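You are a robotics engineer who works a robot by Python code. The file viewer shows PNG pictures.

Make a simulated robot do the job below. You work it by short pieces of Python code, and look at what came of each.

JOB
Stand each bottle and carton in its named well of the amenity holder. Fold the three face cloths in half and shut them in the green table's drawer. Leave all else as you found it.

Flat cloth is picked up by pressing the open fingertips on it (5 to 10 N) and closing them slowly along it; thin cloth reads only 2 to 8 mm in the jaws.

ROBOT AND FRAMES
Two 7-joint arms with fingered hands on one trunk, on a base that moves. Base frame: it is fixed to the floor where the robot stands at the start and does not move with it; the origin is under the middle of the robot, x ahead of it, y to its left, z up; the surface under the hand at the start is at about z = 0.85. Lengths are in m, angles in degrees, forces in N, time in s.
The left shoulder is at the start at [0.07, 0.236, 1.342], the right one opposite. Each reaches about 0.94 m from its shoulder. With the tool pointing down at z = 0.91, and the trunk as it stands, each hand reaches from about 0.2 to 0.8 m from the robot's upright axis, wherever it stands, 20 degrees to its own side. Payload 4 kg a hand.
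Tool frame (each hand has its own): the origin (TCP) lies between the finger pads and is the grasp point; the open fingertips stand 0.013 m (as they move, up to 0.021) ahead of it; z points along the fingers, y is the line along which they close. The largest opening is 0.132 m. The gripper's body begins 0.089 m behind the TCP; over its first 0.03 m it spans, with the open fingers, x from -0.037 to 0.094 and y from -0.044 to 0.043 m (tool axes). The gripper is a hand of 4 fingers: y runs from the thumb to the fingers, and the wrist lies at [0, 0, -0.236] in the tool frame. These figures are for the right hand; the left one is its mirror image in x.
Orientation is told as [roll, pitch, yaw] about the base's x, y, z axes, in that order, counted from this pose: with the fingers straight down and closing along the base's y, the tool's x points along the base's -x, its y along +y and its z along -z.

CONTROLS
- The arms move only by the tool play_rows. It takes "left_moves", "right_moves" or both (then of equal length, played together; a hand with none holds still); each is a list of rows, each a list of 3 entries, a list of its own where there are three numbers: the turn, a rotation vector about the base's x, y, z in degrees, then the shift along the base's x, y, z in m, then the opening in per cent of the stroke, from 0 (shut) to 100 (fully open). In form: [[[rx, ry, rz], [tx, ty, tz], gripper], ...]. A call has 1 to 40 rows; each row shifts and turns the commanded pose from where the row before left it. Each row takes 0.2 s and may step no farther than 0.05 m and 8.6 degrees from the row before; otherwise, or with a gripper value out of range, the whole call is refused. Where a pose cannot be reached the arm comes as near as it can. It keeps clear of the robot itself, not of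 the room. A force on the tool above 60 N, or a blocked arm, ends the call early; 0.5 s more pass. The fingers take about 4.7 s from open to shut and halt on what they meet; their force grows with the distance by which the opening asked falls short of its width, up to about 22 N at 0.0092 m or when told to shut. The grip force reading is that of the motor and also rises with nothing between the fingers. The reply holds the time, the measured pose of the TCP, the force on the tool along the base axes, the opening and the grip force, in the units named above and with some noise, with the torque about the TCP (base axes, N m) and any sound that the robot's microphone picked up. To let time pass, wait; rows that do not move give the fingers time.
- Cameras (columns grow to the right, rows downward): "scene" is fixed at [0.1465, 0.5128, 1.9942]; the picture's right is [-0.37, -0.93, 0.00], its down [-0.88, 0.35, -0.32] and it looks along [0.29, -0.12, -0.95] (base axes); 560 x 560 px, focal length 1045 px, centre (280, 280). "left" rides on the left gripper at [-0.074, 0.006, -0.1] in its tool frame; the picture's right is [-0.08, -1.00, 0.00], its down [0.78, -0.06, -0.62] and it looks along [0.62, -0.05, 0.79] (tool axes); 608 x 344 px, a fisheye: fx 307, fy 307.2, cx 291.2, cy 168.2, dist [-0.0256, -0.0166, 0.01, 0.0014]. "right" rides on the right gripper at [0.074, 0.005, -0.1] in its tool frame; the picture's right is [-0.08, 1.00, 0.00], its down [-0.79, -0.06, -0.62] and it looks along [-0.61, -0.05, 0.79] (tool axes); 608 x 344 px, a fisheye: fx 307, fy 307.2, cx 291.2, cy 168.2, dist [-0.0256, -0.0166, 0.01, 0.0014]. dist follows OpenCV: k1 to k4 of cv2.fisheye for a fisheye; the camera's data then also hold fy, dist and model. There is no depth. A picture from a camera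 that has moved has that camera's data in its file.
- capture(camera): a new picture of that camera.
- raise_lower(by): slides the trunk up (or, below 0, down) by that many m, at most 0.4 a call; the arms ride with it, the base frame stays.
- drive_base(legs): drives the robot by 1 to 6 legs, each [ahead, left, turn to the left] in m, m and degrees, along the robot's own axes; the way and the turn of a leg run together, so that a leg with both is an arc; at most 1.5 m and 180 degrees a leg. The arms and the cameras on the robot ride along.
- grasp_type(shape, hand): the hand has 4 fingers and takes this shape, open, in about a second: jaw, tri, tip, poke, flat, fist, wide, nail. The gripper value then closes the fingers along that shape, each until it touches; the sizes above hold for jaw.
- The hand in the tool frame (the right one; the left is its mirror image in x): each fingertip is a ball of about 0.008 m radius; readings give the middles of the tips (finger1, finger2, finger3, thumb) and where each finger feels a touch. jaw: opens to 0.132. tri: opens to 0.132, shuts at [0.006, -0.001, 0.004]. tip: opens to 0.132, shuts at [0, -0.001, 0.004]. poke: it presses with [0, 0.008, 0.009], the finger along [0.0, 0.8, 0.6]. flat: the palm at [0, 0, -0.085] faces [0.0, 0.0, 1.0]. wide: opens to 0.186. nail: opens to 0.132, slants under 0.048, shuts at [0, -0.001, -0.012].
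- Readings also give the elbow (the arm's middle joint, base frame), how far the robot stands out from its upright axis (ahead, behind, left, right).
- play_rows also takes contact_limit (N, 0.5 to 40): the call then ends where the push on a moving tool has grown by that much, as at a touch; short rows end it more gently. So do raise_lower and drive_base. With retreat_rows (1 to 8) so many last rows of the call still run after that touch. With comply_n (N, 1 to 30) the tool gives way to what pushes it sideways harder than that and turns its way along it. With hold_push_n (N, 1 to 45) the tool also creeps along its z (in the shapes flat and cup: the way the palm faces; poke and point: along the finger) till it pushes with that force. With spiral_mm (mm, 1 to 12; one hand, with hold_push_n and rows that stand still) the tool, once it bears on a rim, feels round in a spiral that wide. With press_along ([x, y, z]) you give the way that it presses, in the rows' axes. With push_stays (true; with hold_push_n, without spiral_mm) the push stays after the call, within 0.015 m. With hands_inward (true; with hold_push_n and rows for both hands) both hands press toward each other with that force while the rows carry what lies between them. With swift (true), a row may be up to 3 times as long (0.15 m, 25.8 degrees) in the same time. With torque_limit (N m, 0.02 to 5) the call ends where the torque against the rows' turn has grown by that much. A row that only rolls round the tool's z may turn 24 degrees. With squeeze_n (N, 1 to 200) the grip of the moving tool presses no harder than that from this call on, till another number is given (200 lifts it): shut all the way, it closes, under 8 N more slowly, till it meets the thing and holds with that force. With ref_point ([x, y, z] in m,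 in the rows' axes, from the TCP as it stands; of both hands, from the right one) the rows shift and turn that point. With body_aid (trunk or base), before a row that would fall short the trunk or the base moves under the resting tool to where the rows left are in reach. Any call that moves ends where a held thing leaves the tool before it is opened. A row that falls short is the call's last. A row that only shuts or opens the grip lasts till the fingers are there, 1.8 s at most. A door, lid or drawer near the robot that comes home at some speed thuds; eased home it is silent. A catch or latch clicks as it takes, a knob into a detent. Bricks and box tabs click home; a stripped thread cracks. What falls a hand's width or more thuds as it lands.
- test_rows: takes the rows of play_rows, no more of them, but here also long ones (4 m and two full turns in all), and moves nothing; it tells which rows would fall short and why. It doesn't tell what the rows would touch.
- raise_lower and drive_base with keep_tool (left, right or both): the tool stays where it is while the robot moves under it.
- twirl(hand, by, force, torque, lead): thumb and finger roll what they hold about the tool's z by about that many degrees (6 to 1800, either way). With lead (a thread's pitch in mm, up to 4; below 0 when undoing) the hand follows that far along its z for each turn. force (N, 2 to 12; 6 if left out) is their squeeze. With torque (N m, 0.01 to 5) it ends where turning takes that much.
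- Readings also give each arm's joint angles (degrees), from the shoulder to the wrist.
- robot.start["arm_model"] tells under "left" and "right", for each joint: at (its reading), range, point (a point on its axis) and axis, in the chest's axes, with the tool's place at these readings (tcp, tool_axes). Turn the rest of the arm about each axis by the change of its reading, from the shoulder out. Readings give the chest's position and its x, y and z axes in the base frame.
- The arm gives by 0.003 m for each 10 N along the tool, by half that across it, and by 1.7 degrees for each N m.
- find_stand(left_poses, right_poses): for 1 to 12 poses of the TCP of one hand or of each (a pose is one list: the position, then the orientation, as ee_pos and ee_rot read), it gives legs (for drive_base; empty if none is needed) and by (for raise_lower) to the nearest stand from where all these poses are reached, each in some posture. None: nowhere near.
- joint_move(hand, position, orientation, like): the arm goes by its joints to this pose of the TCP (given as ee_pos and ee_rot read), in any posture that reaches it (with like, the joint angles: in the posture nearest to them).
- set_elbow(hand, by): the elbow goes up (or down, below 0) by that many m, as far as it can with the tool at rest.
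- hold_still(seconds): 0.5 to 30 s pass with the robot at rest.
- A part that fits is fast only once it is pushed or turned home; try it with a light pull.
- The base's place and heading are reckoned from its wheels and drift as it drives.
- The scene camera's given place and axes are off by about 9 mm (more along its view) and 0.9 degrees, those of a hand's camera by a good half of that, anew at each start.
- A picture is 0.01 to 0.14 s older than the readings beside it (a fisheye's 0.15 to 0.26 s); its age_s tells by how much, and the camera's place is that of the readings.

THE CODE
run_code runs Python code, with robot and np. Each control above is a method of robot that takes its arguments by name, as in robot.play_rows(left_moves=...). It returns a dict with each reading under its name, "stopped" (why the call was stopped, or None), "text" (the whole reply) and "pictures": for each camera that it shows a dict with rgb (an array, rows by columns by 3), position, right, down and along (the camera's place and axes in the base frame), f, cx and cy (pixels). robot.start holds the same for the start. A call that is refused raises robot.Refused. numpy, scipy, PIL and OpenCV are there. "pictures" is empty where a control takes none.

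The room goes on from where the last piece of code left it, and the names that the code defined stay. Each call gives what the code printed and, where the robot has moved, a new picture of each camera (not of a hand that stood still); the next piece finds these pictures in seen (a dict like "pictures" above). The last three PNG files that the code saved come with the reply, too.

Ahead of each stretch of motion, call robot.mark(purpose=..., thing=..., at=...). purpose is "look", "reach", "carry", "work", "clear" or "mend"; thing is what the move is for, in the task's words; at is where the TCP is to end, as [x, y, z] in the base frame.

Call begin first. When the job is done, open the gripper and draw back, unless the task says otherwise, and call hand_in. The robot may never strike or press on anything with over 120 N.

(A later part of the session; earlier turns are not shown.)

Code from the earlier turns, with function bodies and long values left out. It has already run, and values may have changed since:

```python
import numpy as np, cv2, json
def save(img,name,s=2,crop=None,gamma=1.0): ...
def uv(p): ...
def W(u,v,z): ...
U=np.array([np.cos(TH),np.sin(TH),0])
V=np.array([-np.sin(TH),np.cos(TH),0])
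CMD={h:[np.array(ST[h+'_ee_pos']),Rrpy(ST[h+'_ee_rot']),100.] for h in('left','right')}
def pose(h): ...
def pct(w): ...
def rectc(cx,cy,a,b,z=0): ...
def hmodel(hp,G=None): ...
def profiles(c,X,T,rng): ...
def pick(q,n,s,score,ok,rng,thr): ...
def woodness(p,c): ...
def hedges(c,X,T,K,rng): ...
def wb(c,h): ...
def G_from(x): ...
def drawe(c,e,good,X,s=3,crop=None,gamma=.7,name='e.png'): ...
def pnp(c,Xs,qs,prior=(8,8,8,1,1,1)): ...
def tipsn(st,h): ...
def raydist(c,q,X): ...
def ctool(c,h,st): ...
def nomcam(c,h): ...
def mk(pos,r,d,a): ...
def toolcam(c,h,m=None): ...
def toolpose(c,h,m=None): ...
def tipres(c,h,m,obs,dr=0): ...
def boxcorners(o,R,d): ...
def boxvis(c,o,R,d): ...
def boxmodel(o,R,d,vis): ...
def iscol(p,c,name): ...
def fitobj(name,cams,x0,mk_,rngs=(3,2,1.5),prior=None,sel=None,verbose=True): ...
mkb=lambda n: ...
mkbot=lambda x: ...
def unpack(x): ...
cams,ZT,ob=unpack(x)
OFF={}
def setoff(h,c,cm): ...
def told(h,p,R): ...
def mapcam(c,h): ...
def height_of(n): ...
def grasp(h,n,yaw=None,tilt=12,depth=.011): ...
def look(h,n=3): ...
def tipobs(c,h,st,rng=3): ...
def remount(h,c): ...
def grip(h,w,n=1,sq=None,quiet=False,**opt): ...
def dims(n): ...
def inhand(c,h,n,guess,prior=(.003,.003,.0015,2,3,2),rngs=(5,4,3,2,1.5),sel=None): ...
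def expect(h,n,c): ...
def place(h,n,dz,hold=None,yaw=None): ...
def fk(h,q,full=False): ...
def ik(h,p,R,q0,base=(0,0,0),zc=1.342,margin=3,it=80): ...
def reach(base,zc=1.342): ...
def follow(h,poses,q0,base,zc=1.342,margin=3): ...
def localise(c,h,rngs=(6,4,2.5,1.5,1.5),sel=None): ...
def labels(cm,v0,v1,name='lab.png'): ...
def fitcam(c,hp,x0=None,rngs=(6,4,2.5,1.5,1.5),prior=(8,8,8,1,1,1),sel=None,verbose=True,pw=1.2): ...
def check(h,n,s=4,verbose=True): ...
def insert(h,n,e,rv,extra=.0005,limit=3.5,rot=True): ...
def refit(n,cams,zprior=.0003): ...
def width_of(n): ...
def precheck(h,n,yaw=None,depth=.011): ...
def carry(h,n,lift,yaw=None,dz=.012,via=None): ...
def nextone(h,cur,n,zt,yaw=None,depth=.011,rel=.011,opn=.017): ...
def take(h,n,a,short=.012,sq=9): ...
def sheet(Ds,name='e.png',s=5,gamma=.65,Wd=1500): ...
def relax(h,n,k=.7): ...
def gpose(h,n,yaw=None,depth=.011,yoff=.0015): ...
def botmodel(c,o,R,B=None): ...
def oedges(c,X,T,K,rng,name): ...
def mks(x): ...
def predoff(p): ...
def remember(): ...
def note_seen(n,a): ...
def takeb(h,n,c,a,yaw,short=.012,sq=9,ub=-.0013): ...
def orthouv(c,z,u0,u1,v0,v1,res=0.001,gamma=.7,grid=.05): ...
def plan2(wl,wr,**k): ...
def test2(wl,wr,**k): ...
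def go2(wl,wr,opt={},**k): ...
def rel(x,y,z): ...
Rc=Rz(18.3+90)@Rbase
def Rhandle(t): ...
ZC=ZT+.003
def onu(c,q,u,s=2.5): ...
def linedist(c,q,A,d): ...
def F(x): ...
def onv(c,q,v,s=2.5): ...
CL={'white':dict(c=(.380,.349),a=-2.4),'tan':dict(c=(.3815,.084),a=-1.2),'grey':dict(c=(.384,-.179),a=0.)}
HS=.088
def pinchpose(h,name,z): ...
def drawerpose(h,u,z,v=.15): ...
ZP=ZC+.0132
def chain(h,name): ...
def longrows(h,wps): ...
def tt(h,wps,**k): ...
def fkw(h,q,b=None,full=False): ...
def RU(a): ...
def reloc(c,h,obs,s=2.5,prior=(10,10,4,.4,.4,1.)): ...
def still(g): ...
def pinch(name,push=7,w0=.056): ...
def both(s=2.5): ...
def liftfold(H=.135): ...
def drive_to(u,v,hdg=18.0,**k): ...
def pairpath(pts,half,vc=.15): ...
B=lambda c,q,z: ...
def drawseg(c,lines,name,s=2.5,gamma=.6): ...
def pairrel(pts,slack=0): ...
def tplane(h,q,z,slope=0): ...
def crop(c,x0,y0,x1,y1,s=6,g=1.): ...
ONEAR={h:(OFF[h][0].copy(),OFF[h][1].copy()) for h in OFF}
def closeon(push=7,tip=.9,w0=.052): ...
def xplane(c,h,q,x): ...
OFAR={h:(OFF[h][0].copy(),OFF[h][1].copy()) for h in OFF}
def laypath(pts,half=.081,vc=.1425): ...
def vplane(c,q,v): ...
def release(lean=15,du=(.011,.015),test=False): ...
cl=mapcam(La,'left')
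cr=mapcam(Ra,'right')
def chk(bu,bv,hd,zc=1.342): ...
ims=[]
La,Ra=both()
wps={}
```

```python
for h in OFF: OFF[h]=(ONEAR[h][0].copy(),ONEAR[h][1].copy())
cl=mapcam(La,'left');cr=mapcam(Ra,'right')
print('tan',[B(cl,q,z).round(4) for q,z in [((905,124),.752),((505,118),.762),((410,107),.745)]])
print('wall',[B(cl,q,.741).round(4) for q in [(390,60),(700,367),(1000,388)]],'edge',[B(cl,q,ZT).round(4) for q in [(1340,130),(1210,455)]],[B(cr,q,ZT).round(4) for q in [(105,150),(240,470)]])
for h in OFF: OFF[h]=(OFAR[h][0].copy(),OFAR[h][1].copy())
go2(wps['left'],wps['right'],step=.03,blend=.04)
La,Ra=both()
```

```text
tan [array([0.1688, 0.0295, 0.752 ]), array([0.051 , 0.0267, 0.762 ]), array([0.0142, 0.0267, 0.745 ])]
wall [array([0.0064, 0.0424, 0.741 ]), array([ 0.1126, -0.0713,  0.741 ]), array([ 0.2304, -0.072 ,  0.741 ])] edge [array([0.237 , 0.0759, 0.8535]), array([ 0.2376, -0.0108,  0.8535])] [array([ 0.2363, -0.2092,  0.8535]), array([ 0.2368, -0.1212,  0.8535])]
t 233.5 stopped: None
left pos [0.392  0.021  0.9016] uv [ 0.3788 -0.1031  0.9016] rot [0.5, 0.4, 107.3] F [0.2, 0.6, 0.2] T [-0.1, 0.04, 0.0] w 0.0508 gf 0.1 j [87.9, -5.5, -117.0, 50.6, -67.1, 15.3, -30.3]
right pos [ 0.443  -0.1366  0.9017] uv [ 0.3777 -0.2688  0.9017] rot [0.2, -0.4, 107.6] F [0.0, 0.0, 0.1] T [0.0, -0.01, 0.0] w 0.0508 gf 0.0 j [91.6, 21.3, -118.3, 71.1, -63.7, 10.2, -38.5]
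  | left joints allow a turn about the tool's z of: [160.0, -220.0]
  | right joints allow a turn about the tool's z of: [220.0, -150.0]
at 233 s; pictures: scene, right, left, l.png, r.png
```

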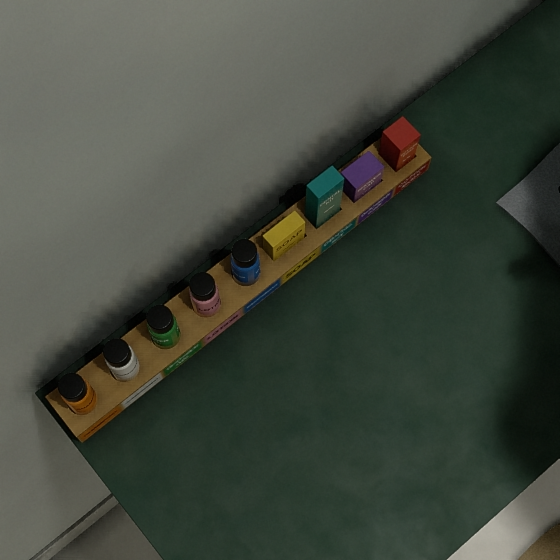

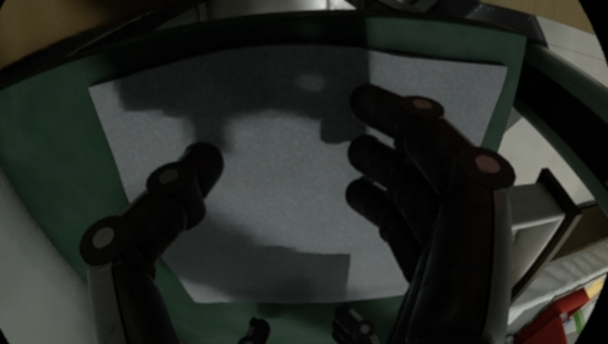

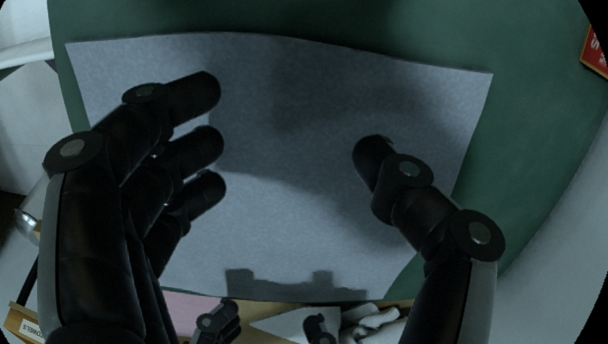

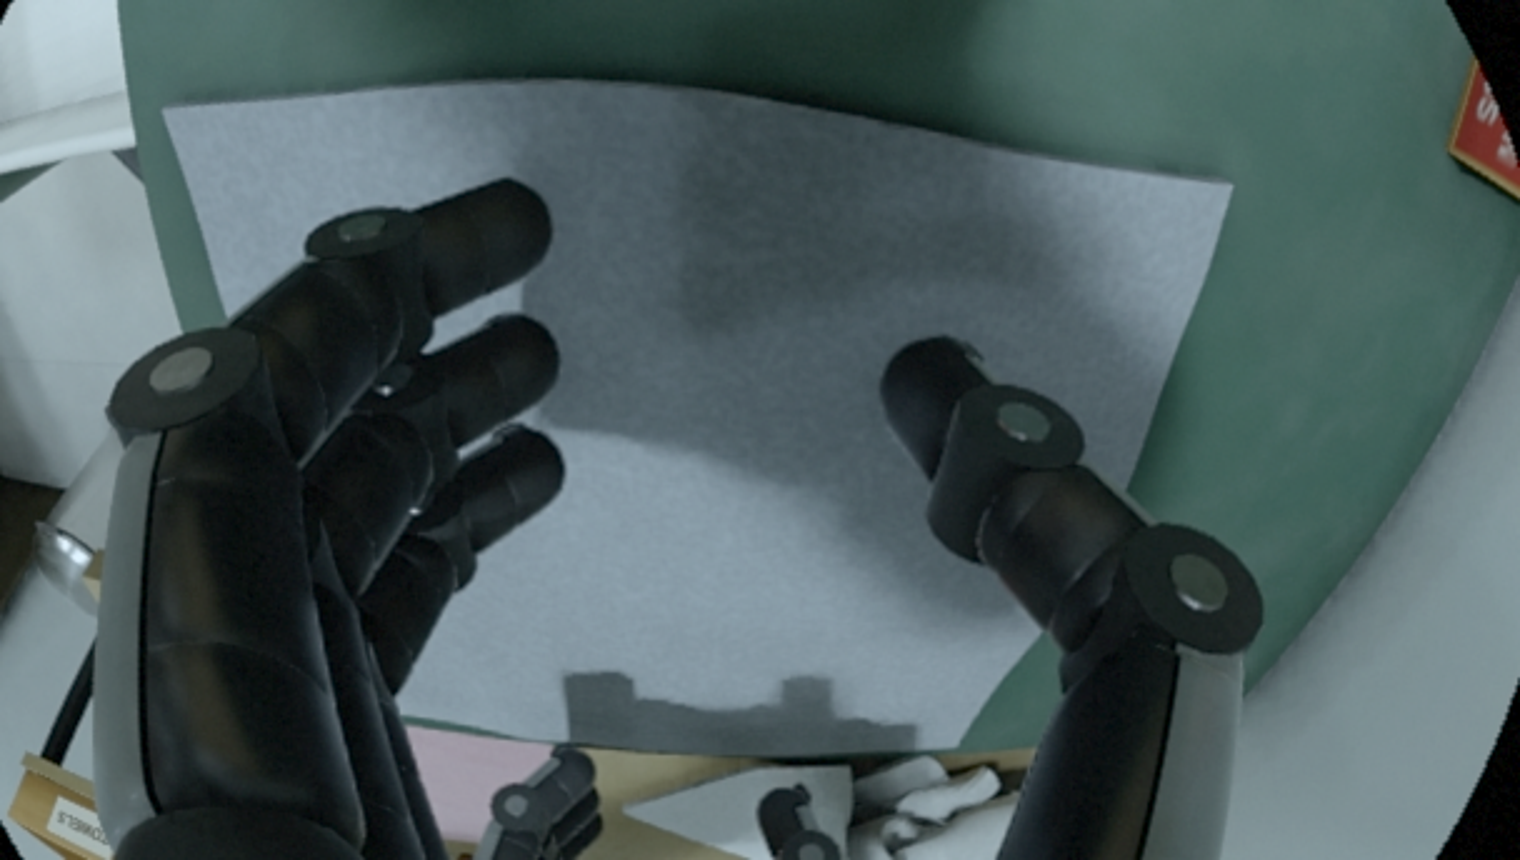

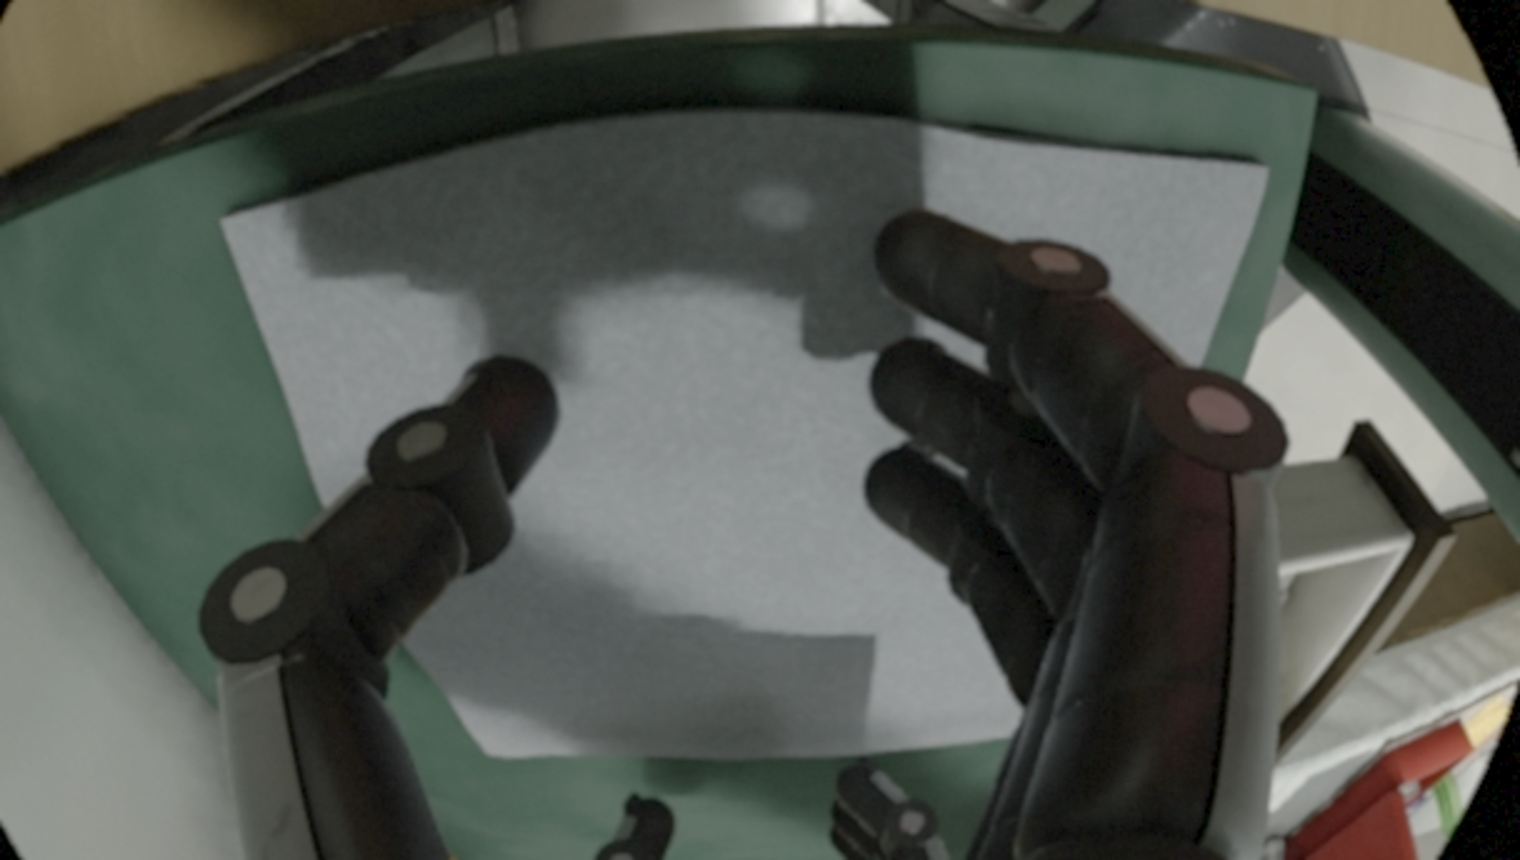

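```python
cl=mapcam(La,'left');cr=mapcam(Ra,'right')
for nm,c,pts in (('L',cl,[(163,108),(1233,186),(957,749),(660,84)]),('R',cr,[(220,219),(1269,168),(488,754),(740,110),(1316,92)])):
    for q in pts: print(nm,q,B(c,q,ZC).round(4))
for h in OFF: print(h,uv(pose(h)[0]+OFF[h][0]))
save(np.hstack([orthouv(cl,ZC,.22,.55,-.36,0,.0006),orthouv(cr,ZC,.22,.55,-.36,0,.0006)]),'o.png',1)
```

```text
L (163, 108) [ 0.255  -0.0516  0.8565]
L (1233, 186) [ 0.4994 -0.0552  0.8565]
L (957, 749) [ 0.4985 -0.2985  0.8565]
L (660, 84) [ 0.3703 -0.0533  0.8565]
R (220, 219) [ 0.4995 -0.2971  0.8565]
R (1269, 168) [ 0.2518 -0.2938  0.8565]
R (488, 754) [ 0.5005 -0.0526  0.8565]
R (740, 110) [ 0.3752 -0.3027  0.8565]
R (1316, 92) [ 0.2403 -0.3147  0.8565]
left [ 0.3846 -0.0886  0.9041]
right [ 0.3843 -0.2658  0.9049]
at 233 s; pictures: o.png
```

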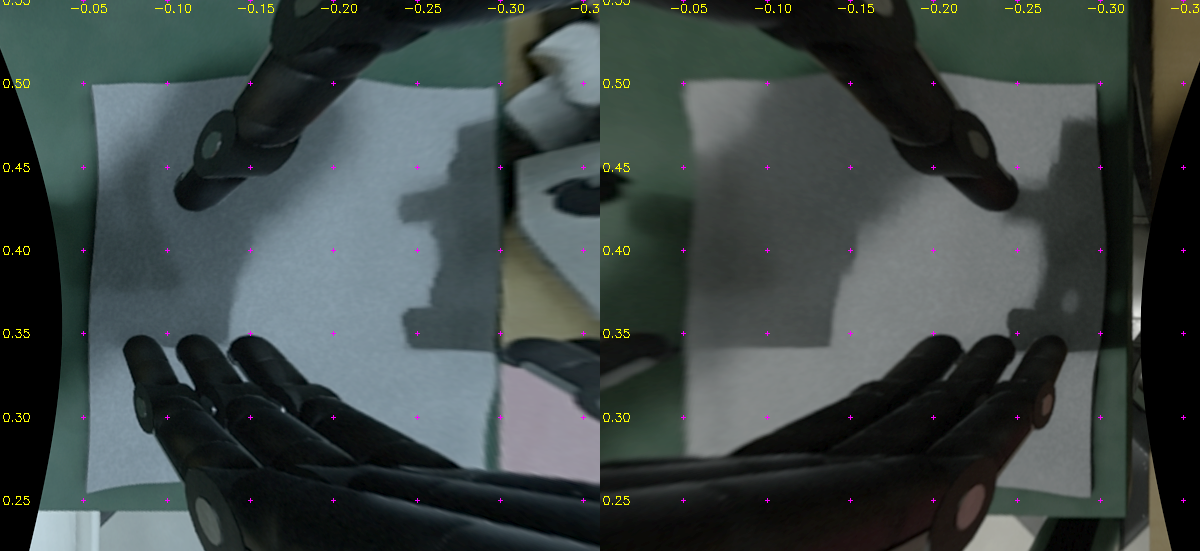

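```python
CL['grey']={'c':(.3835,-.178),'a':-.5}
r=pinch('grey',w0=.052)
if not r['stopped'] and all(4<r[h+'_force'][2]<11 for h in OFF) if 'left_force' in r else False:
    robot.mark(purpose='work',thing='grey face cloth',at=W(.3835,-.178,ZP).tolist())
    r=closeon()
else: print([k for k in r])
La,Ra=both()
```

```text
t 234.6 stopped: None
left pos [0.3927 0.0185 0.8708] uv [ 0.3786 -0.1057  0.8708] rot [1.0, 0.1, 107.2] F [-0.2, 0.6, 0.2] T [-0.1, -0.02, 0.0] w 0.0508 gf 0.1 j [84.3, -8.7, -119.7, 43.9, -65.4, 16.8, -32.5]
right pos [ 0.4415 -0.1373  0.8697] uv [ 0.3761 -0.269   0.8697] rot [0.2, -0.4, 107.6] F [0.8, -0.8, 1.5] T [0.0, 0.04, 0.01] w 0.0508 gf 0.1 j [88.2, 20.1, -119.0, 68.3, -61.3, 9.2, -39.4]
  | left joints allow a turn about the tool's z of: [160.0, -240.0]
  | right joints allow a turn about the tool's z of: [230.0, -150.0]
t 235.8 stopped: None
left pos [0.3921 0.0188 0.8662] uv [ 0.3782 -0.1053  0.8662] rot [0.9, 0.1, 107.2] F [0.1, 0.9, 7.0] T [-0.13, 0.17, 0.0] w 0.0514 gf 0.0 j [83.6, -9.2, -120.3, 42.6, -65.0, 17.1, -33.0]
right pos [ 0.4411 -0.1376  0.8685] uv [ 0.3756 -0.2691  0.8685] rot [0.3, -0.4, 107.6] F [1.2, -1.4, 7.3] T [-0.06, 0.14, 0.02] w 0.0514 gf 0.0 j [87.9, 19.8, -119.2, 67.5, -61.2, 9.4, -39.7]
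  | left_mean force: [0.07, 0.8, 3.82]
  | right_mean force: [0.96, -1.34, 5.17]
  | left joints allow a turn about the tool's z of: [160.0, -240.0]
  | right joints allow a turn about the tool's z of: [230.0, -150.0]
['stopped', 'text', 'time', 'left_ee_pos', 'left_ee_rot', 'left_ft_force', 'left_mean force', 'left_wrist_torque', 'left_gripper_width', 'left_gripper_force', 'left_shape', 'left_fingertips', 'left_joint angles', 'left_elbow', 'right_ee_pos', 'right_ee_rot', 'right_ft_force', 'right_mean force', 'right_wrist_torque', 'right_gripper_width', 'right_gripper_force', 'right_shape', 'right_fingertips', 'right_joint angles', 'right_elbow', "left joints allow a turn about the tool's z of", "right joints allow a turn about the tool's z of", 'trunk travel left (down, up)', 'robot x, y, heading', 'stands out', 'chest position', 'chest axes', 'pictures']
at 236 s; pictures: scene, right, left, l.png, r.png
```

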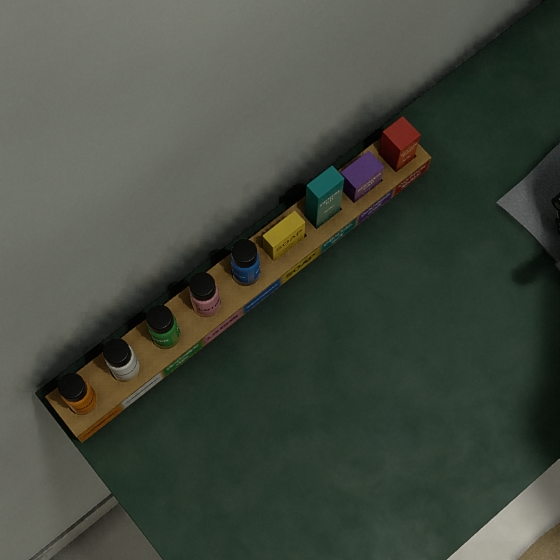

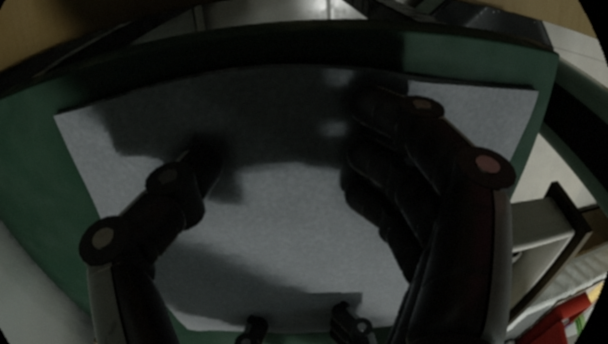

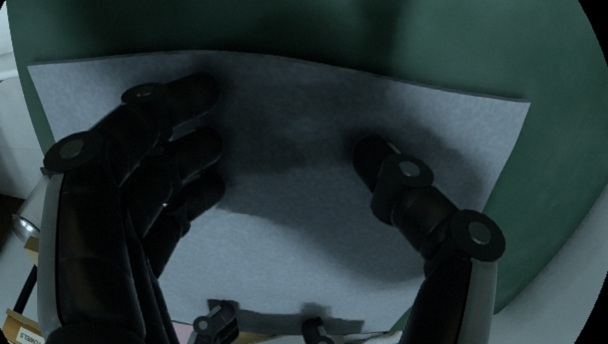

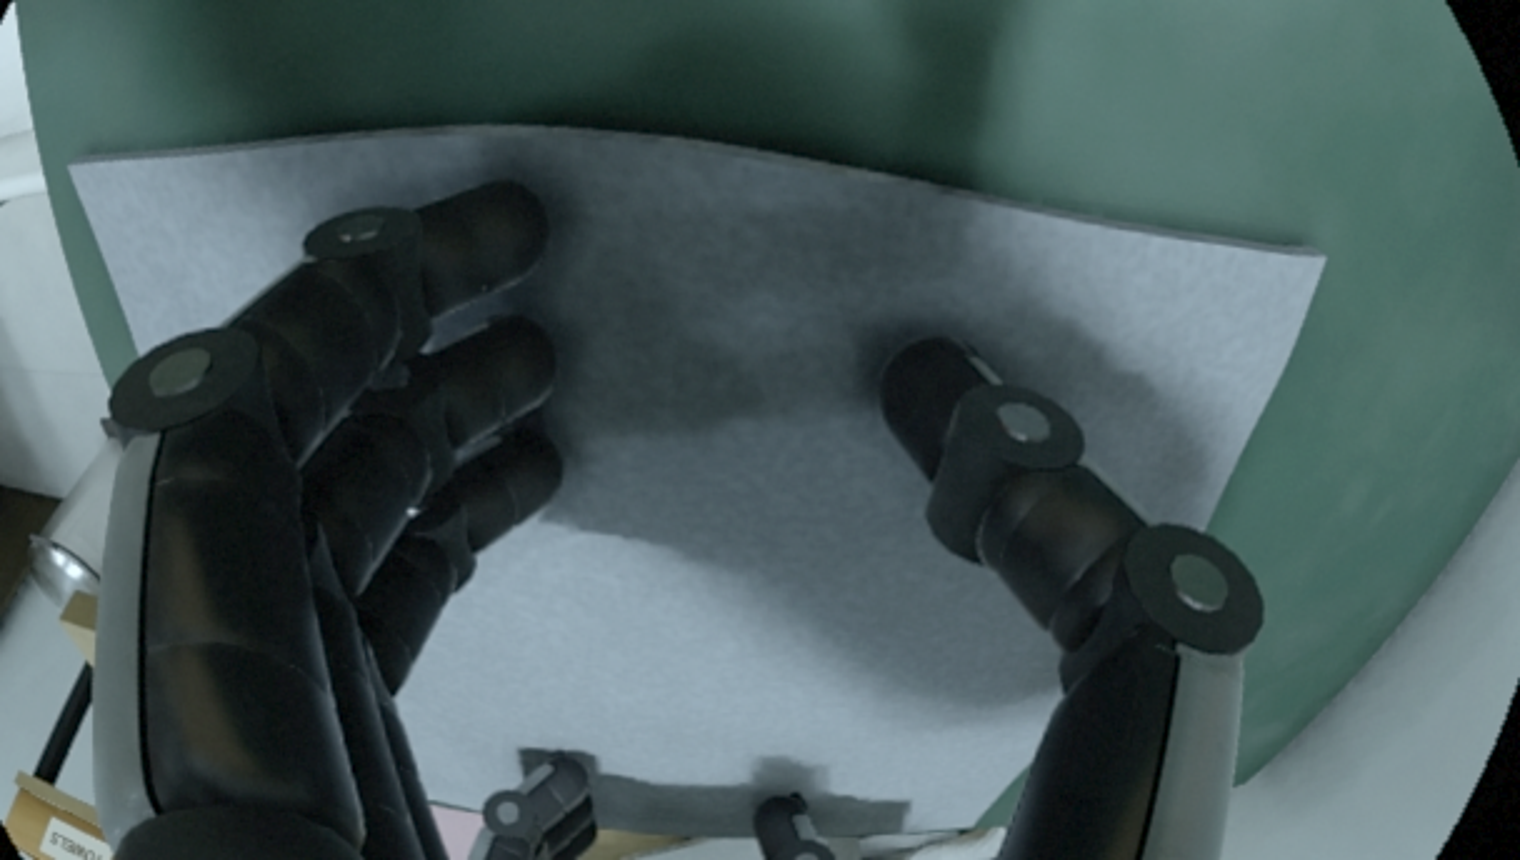

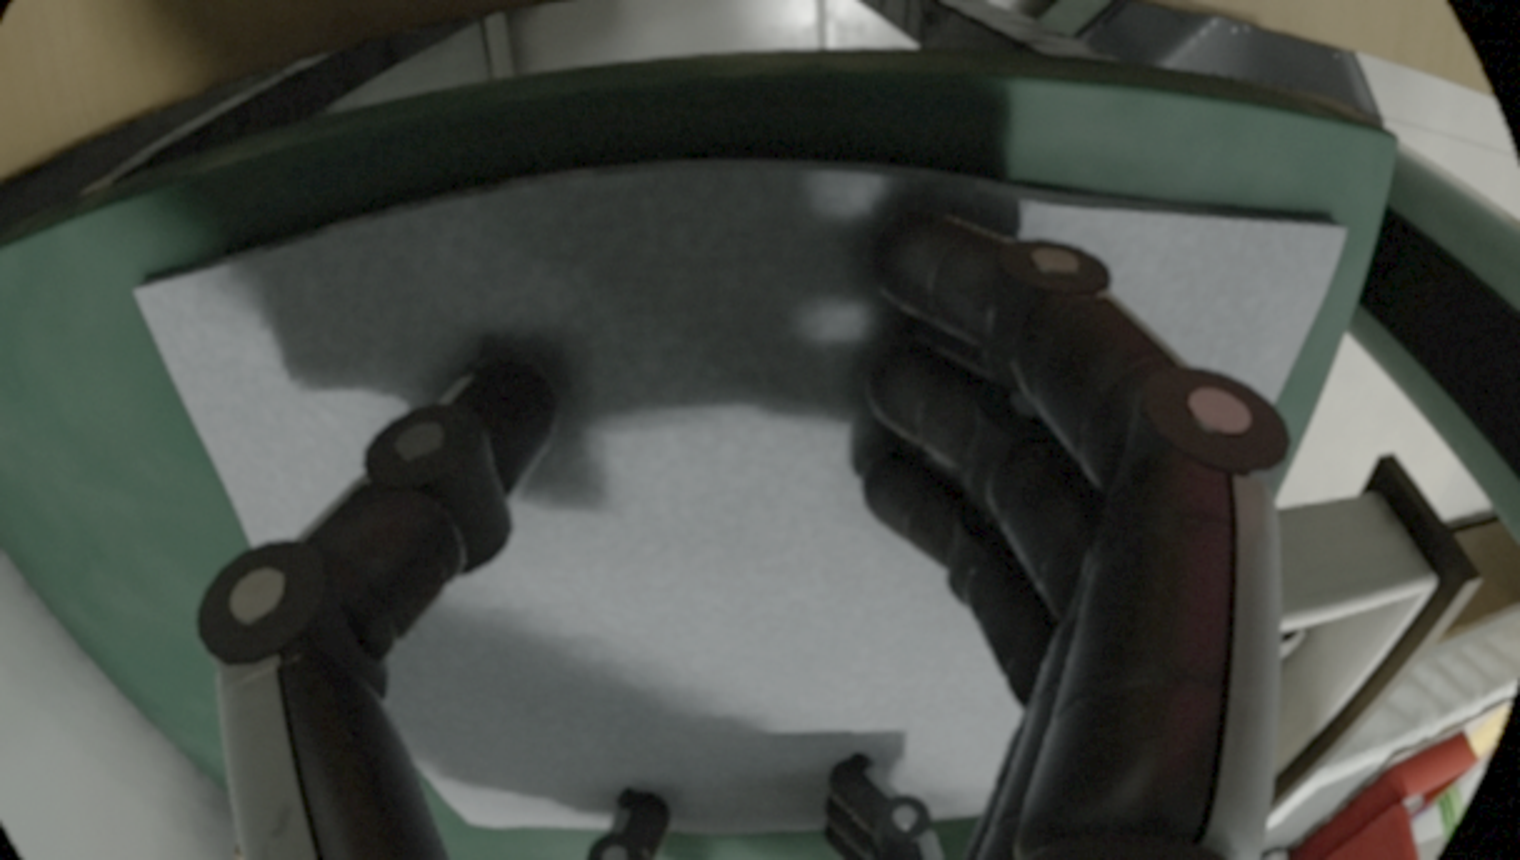

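```python
robot.mark(purpose='work',thing='grey face cloth',at=W(.3835,-.178,ZP).tolist())
r=closeon()
La,Ra=both()
```

```text
t 240.5 stopped: None
left pos [0.3894 0.017  0.8655] uv [ 0.375  -0.1061  0.8655] rot [2.0, 0.2, 107.1] F [-4.7, -1.3, 8.5] T [-0.13, 0.17, -0.02] w 0.0088 gf 14.0 j [83.0, -10.6, -121.3, 39.6, -65.6, 19.5, -34.2]
right pos [ 0.4382 -0.1375  0.8675] uv [ 0.3729 -0.2681  0.8675] rot [1.1, -0.7, 107.3] F [-5.3, -1.5, 8.8] T [-0.12, 0.12, -0.03] w 0.0105 gf 14.0 j [87.5, 19.3, -119.1, 66.2, -61.5, 10.6, -40.2]
  | left_mean force: [-3.5, -0.48, 6.87]
  | right_mean force: [-3.27, -1.38, 6.9]
  | left joints allow a turn about the tool's z of: [160.0, -240.0]
  | right joints allow a turn about the tool's z of: [230.0, -150.0]
[[-0.0228, 0.0086, 0.0033], [-0.0001, 0.0153, 0.0055], [0.0226, 0.01, 0.0038], [-0.0002, -0.0059, -0.0001]] [[0.0235, 0.0123, 0.004], [-0.0001, 0.0135, 0.0054], [-0.0225, 0.0084, 0.0044], [0.0001, -0.0061, -0.0001]]
at 241 s; pictures: scene, right, left, l.png, r.png
```

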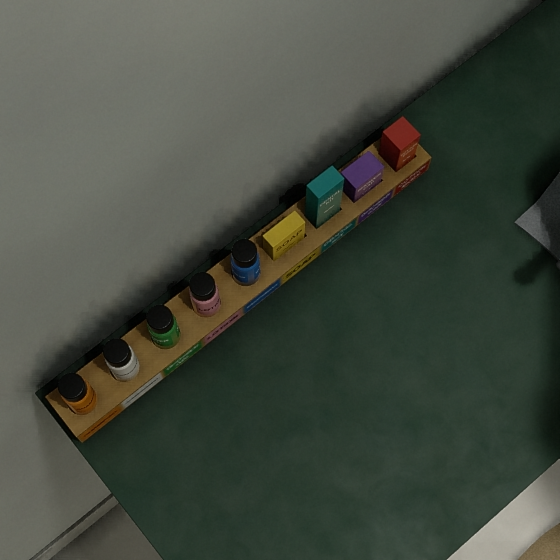

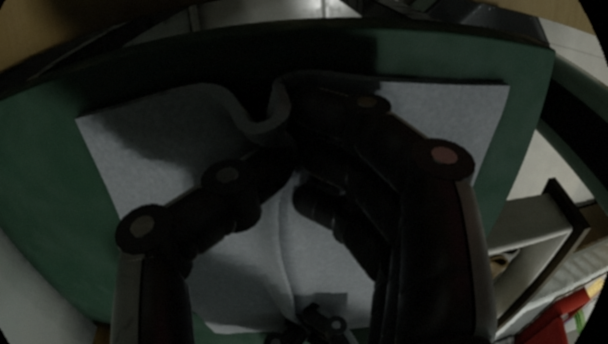

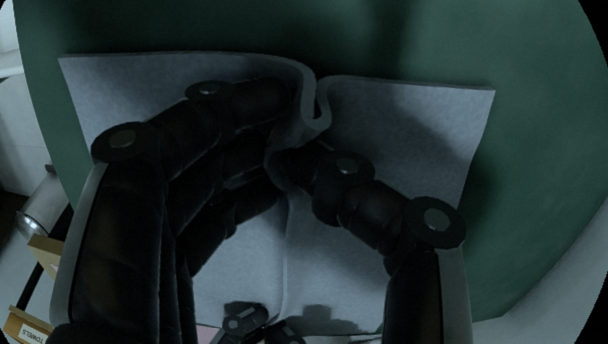

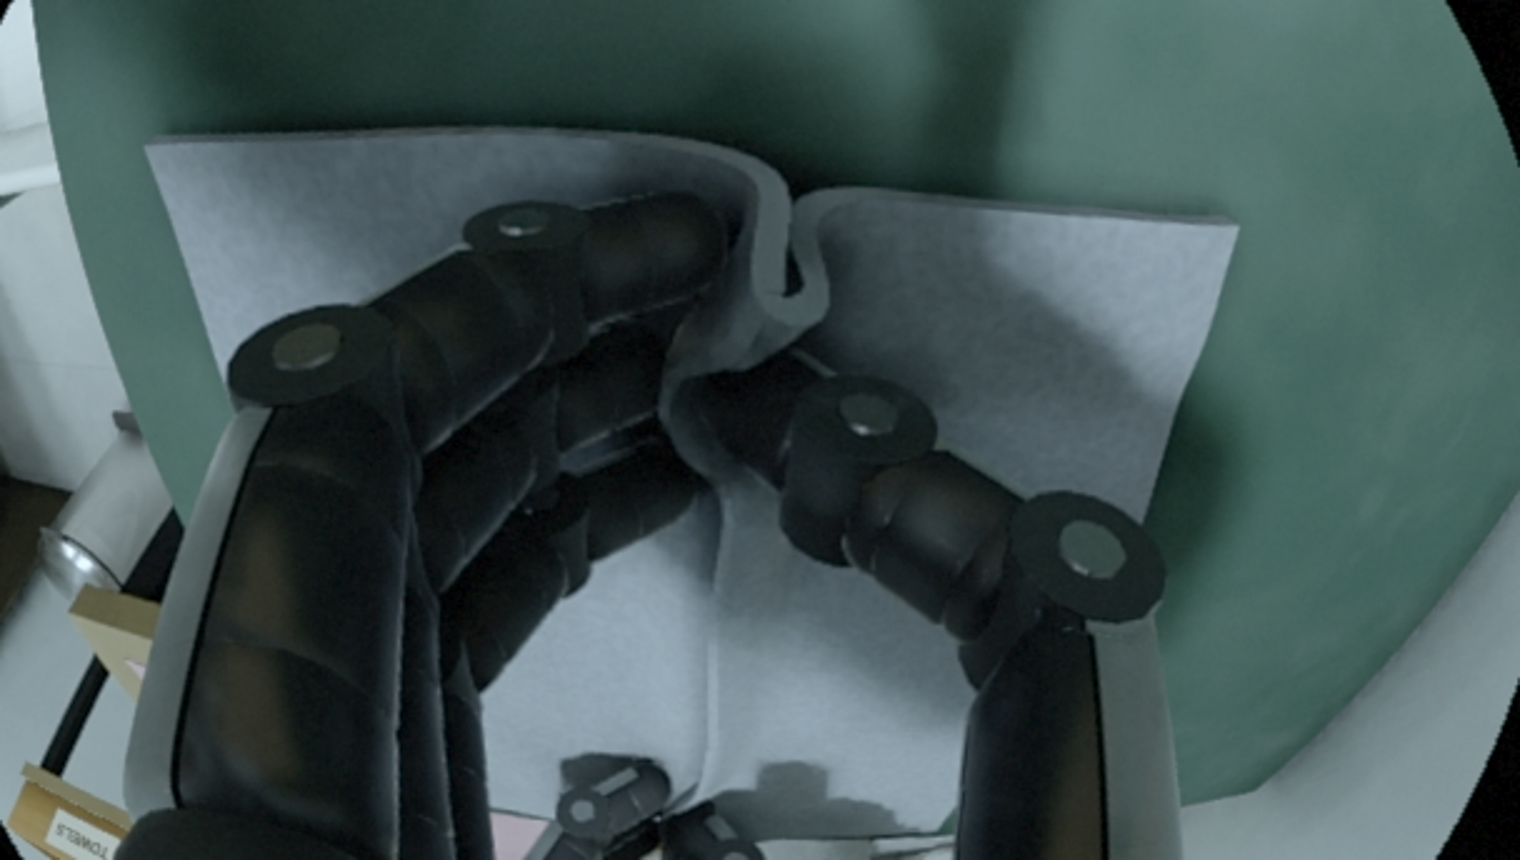

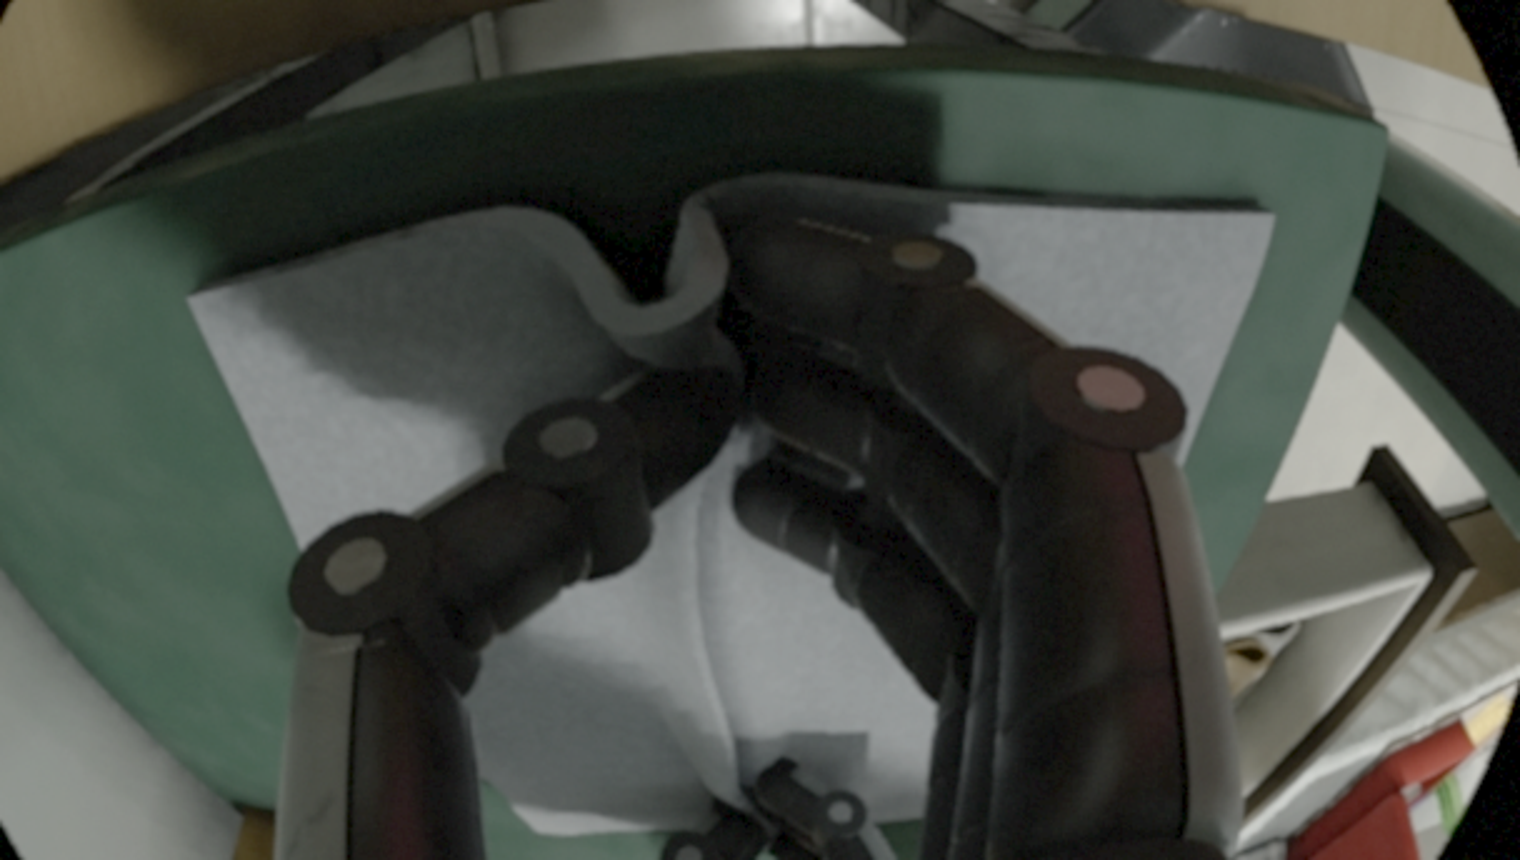

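```python
robot.mark(purpose='work',thing='grey face cloth',at=W(.3835,-.178,ZP+.135).tolist())
r=liftfold()
La,Ra=both()
for h in CMD: CMD[h][0],CMD[h][1]=pose(h)
OFAR={h:(OFF[h][0].copy(),OFF[h][1].copy()) for h in OFF}
for h in OFF: OFF[h]=(ONEAR[h][0]+U*.004+V*.003,ONEAR[h][1].copy())
def laypath(pts,half=.0805,vc=.1395,dus=(-.005,-.0085)):
    out=[]
    for h,sg,du,dz in(('left',1,dus[0],-.004),('right',-1,dus[1],-.0005)):
        R=told(h,np.zeros(3),Rc)[1]
        out.append([(W(p[0]+du,(p[2] if len(p)>2 else vc)+sg*half,p[1]+dz),R) for p in pts])
    return out
wl,wr=laypath([(.27,.998,.0),(.205,.995),(.205,.90),(.208,.862),(.187,.838),(.135,.806),(.112,.794),(.098,.789)])
ok=test2(wl,wr,step=.02,blend=.03)
```

```text
t 243.3 stopped: None
left pos [0.3915 0.0186 0.9967] uv [ 0.3775 -0.1053  0.9967] rot [0.9, -0.1, 107.2] F [0.5, -1.0, -0.2] T [-0.07, 0.03, -0.03] w 0.0032 gf 14.2 j [98.4, -3.7, -114.7, 57.7, -73.1, 21.0, -27.5]
right pos [ 0.4414 -0.1369  0.9997] uv [ 0.3761 -0.2686  0.9997] rot [-0.2, -0.6, 107.5] F [-0.1, 1.6, 0.0] T [-0.02, 0.06, 0.0] w 0.0006 gf 14.4 j [100.5, 24.9, -113.3, 78.2, -72.6, 13.1, -36.7]
  | left joints allow a turn about the tool's z of: [170.0, -200.0]
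  | right joints allow a turn about the tool's z of: [210.0, -150.0]
33 every row is in reach
at 246 s; pictures: scene, right, left, l.png, r.png
```

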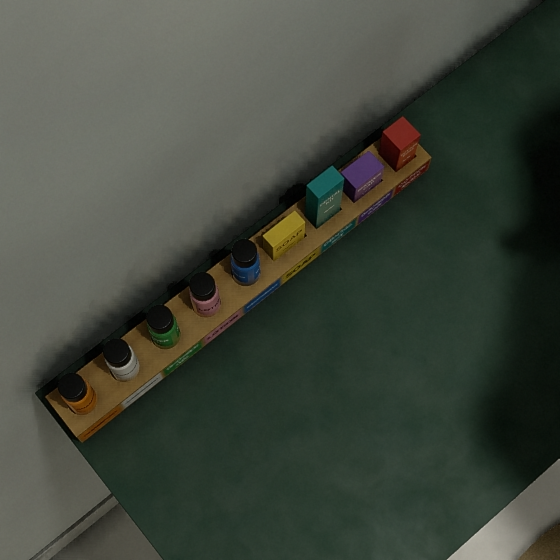

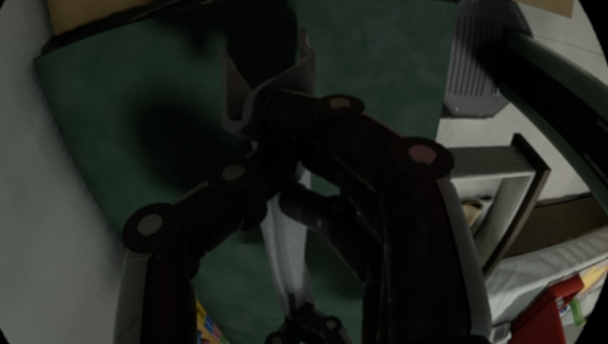

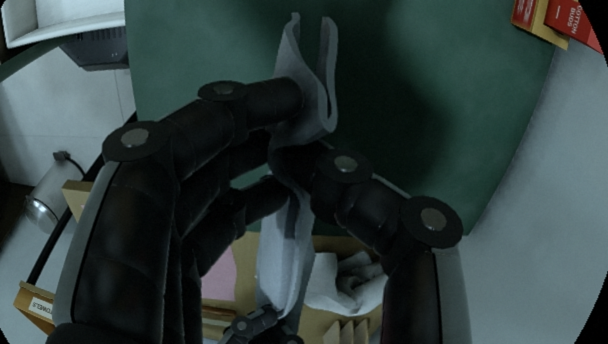

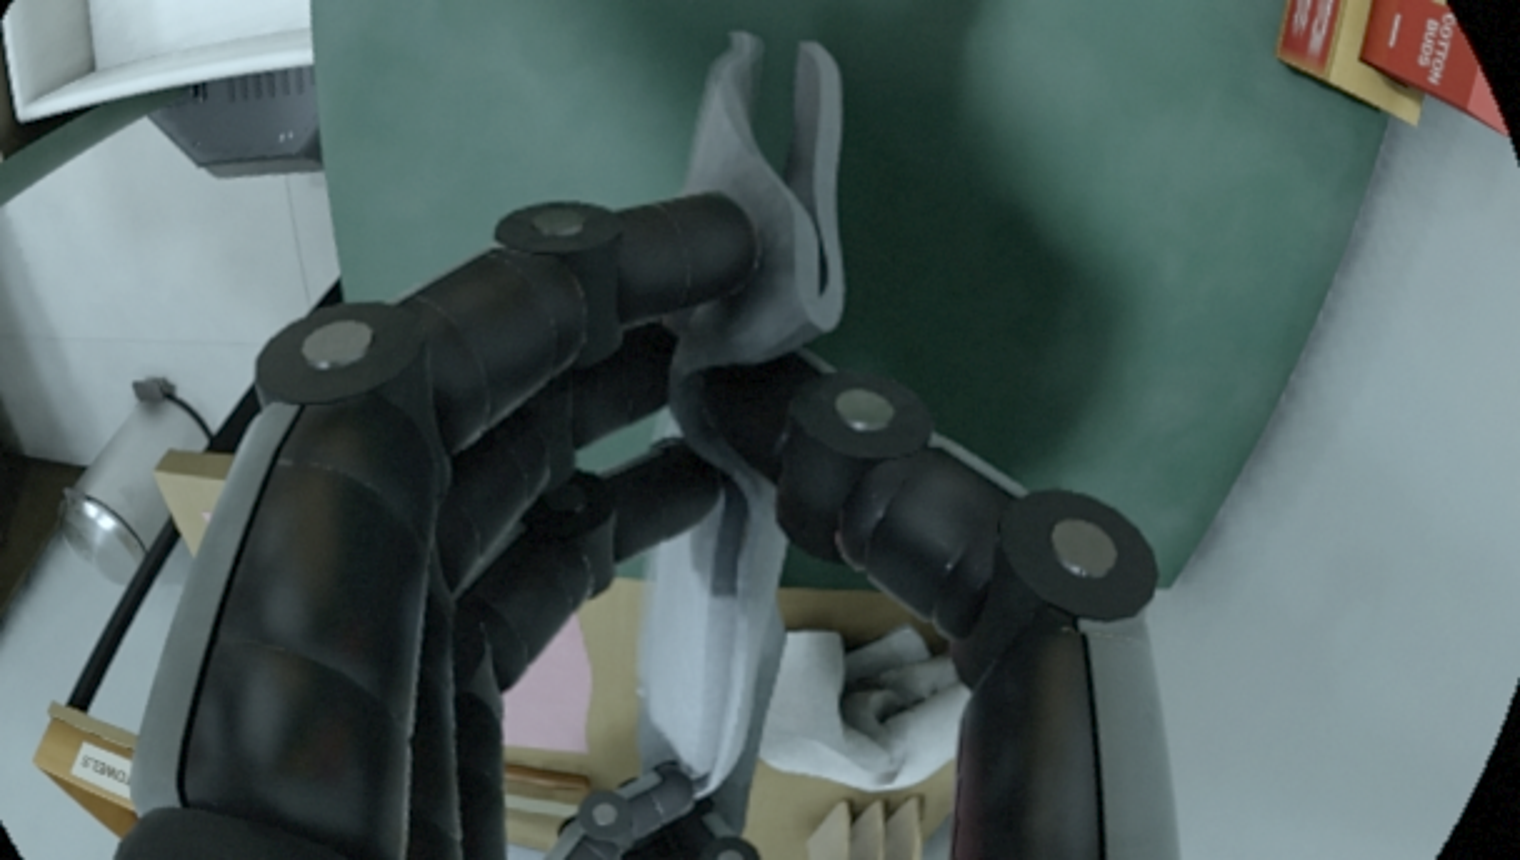

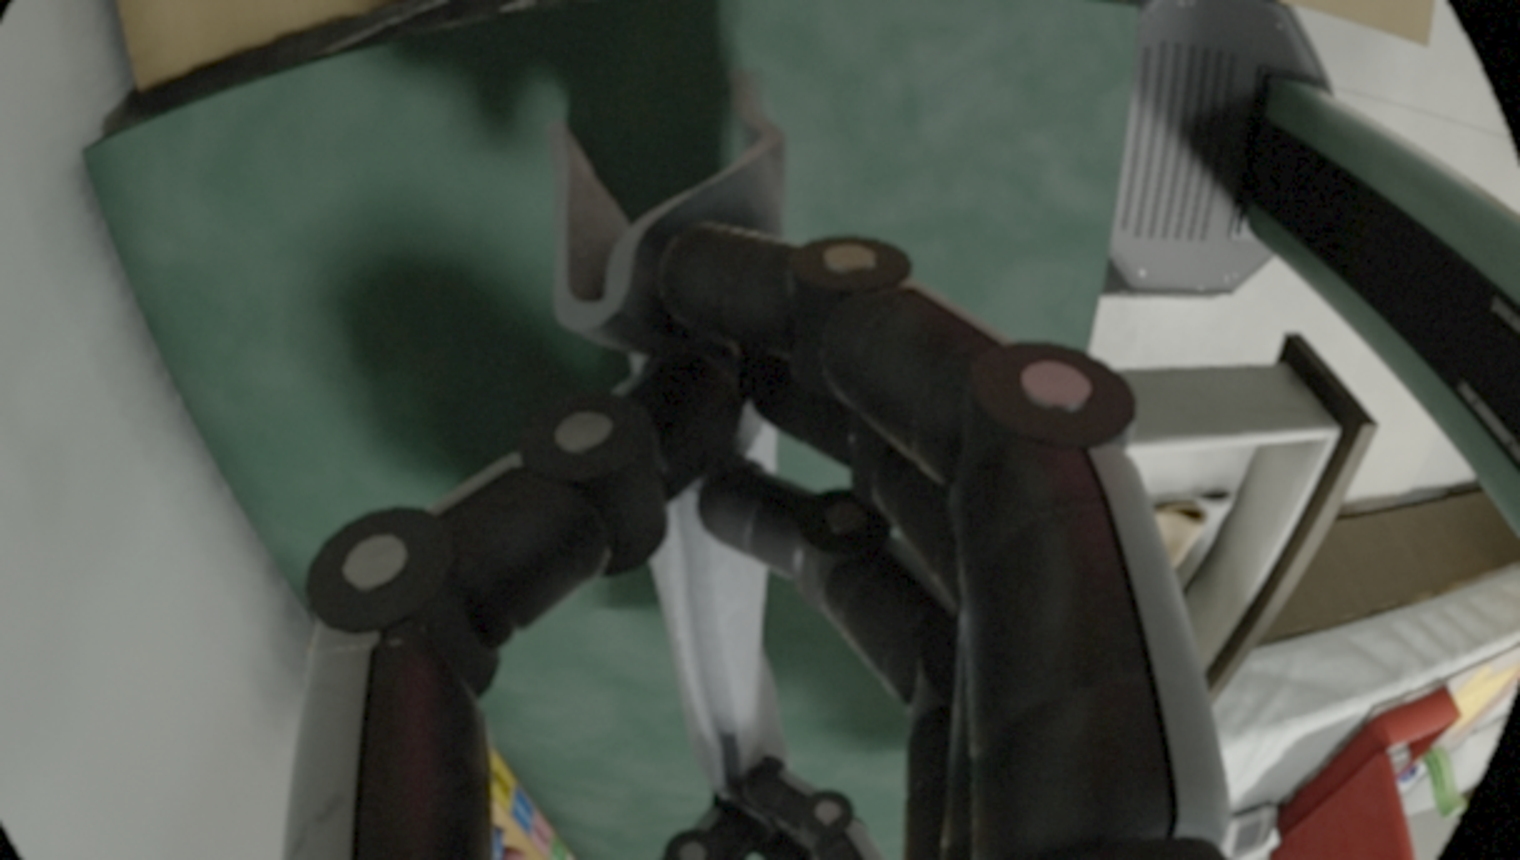

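```python
robot.mark(purpose='carry',thing='grey face cloth',at=W(.098,.15,.789).tolist())
wl,wr=laypath([(.27,.998,.0),(.205,.995),(.205,.885)],half=.080)
r=go2(wl,wr,step=.02,blend=.03)
La,Ra=both()
```

```text
t 252.3 stopped: None
left pos [0.1209 0.2701 0.8808] uv [0.1996 0.2185 0.8808] rot [0.6, 0.5, 107.6] F [0.1, 0.2, -0.2] T [-0.08, 0.01, -0.02] w 0.0029 gf 14.5 j [94.1, 55.4, -124.2, 112.9, -60.3, -8.7, -35.4]
right pos [0.1679 0.1177 0.8844] uv [0.1964 0.059  0.8844] rot [0.1, -0.4, 107.8] F [-0.3, 0.3, 0.2] T [0.0, -0.04, 0.0] w 0.0006 gf 14.3 j [88.2, -15.8, -115.7, 76.4, -64.6, 4.0, 3.0]
  | left joints allow a turn about the tool's z of: [140.0, -210.0]
  | right joints allow a turn about the tool's z of: [180.0, -190.0]
at 253 s; pictures: scene, right, left, l.png, r.png
```

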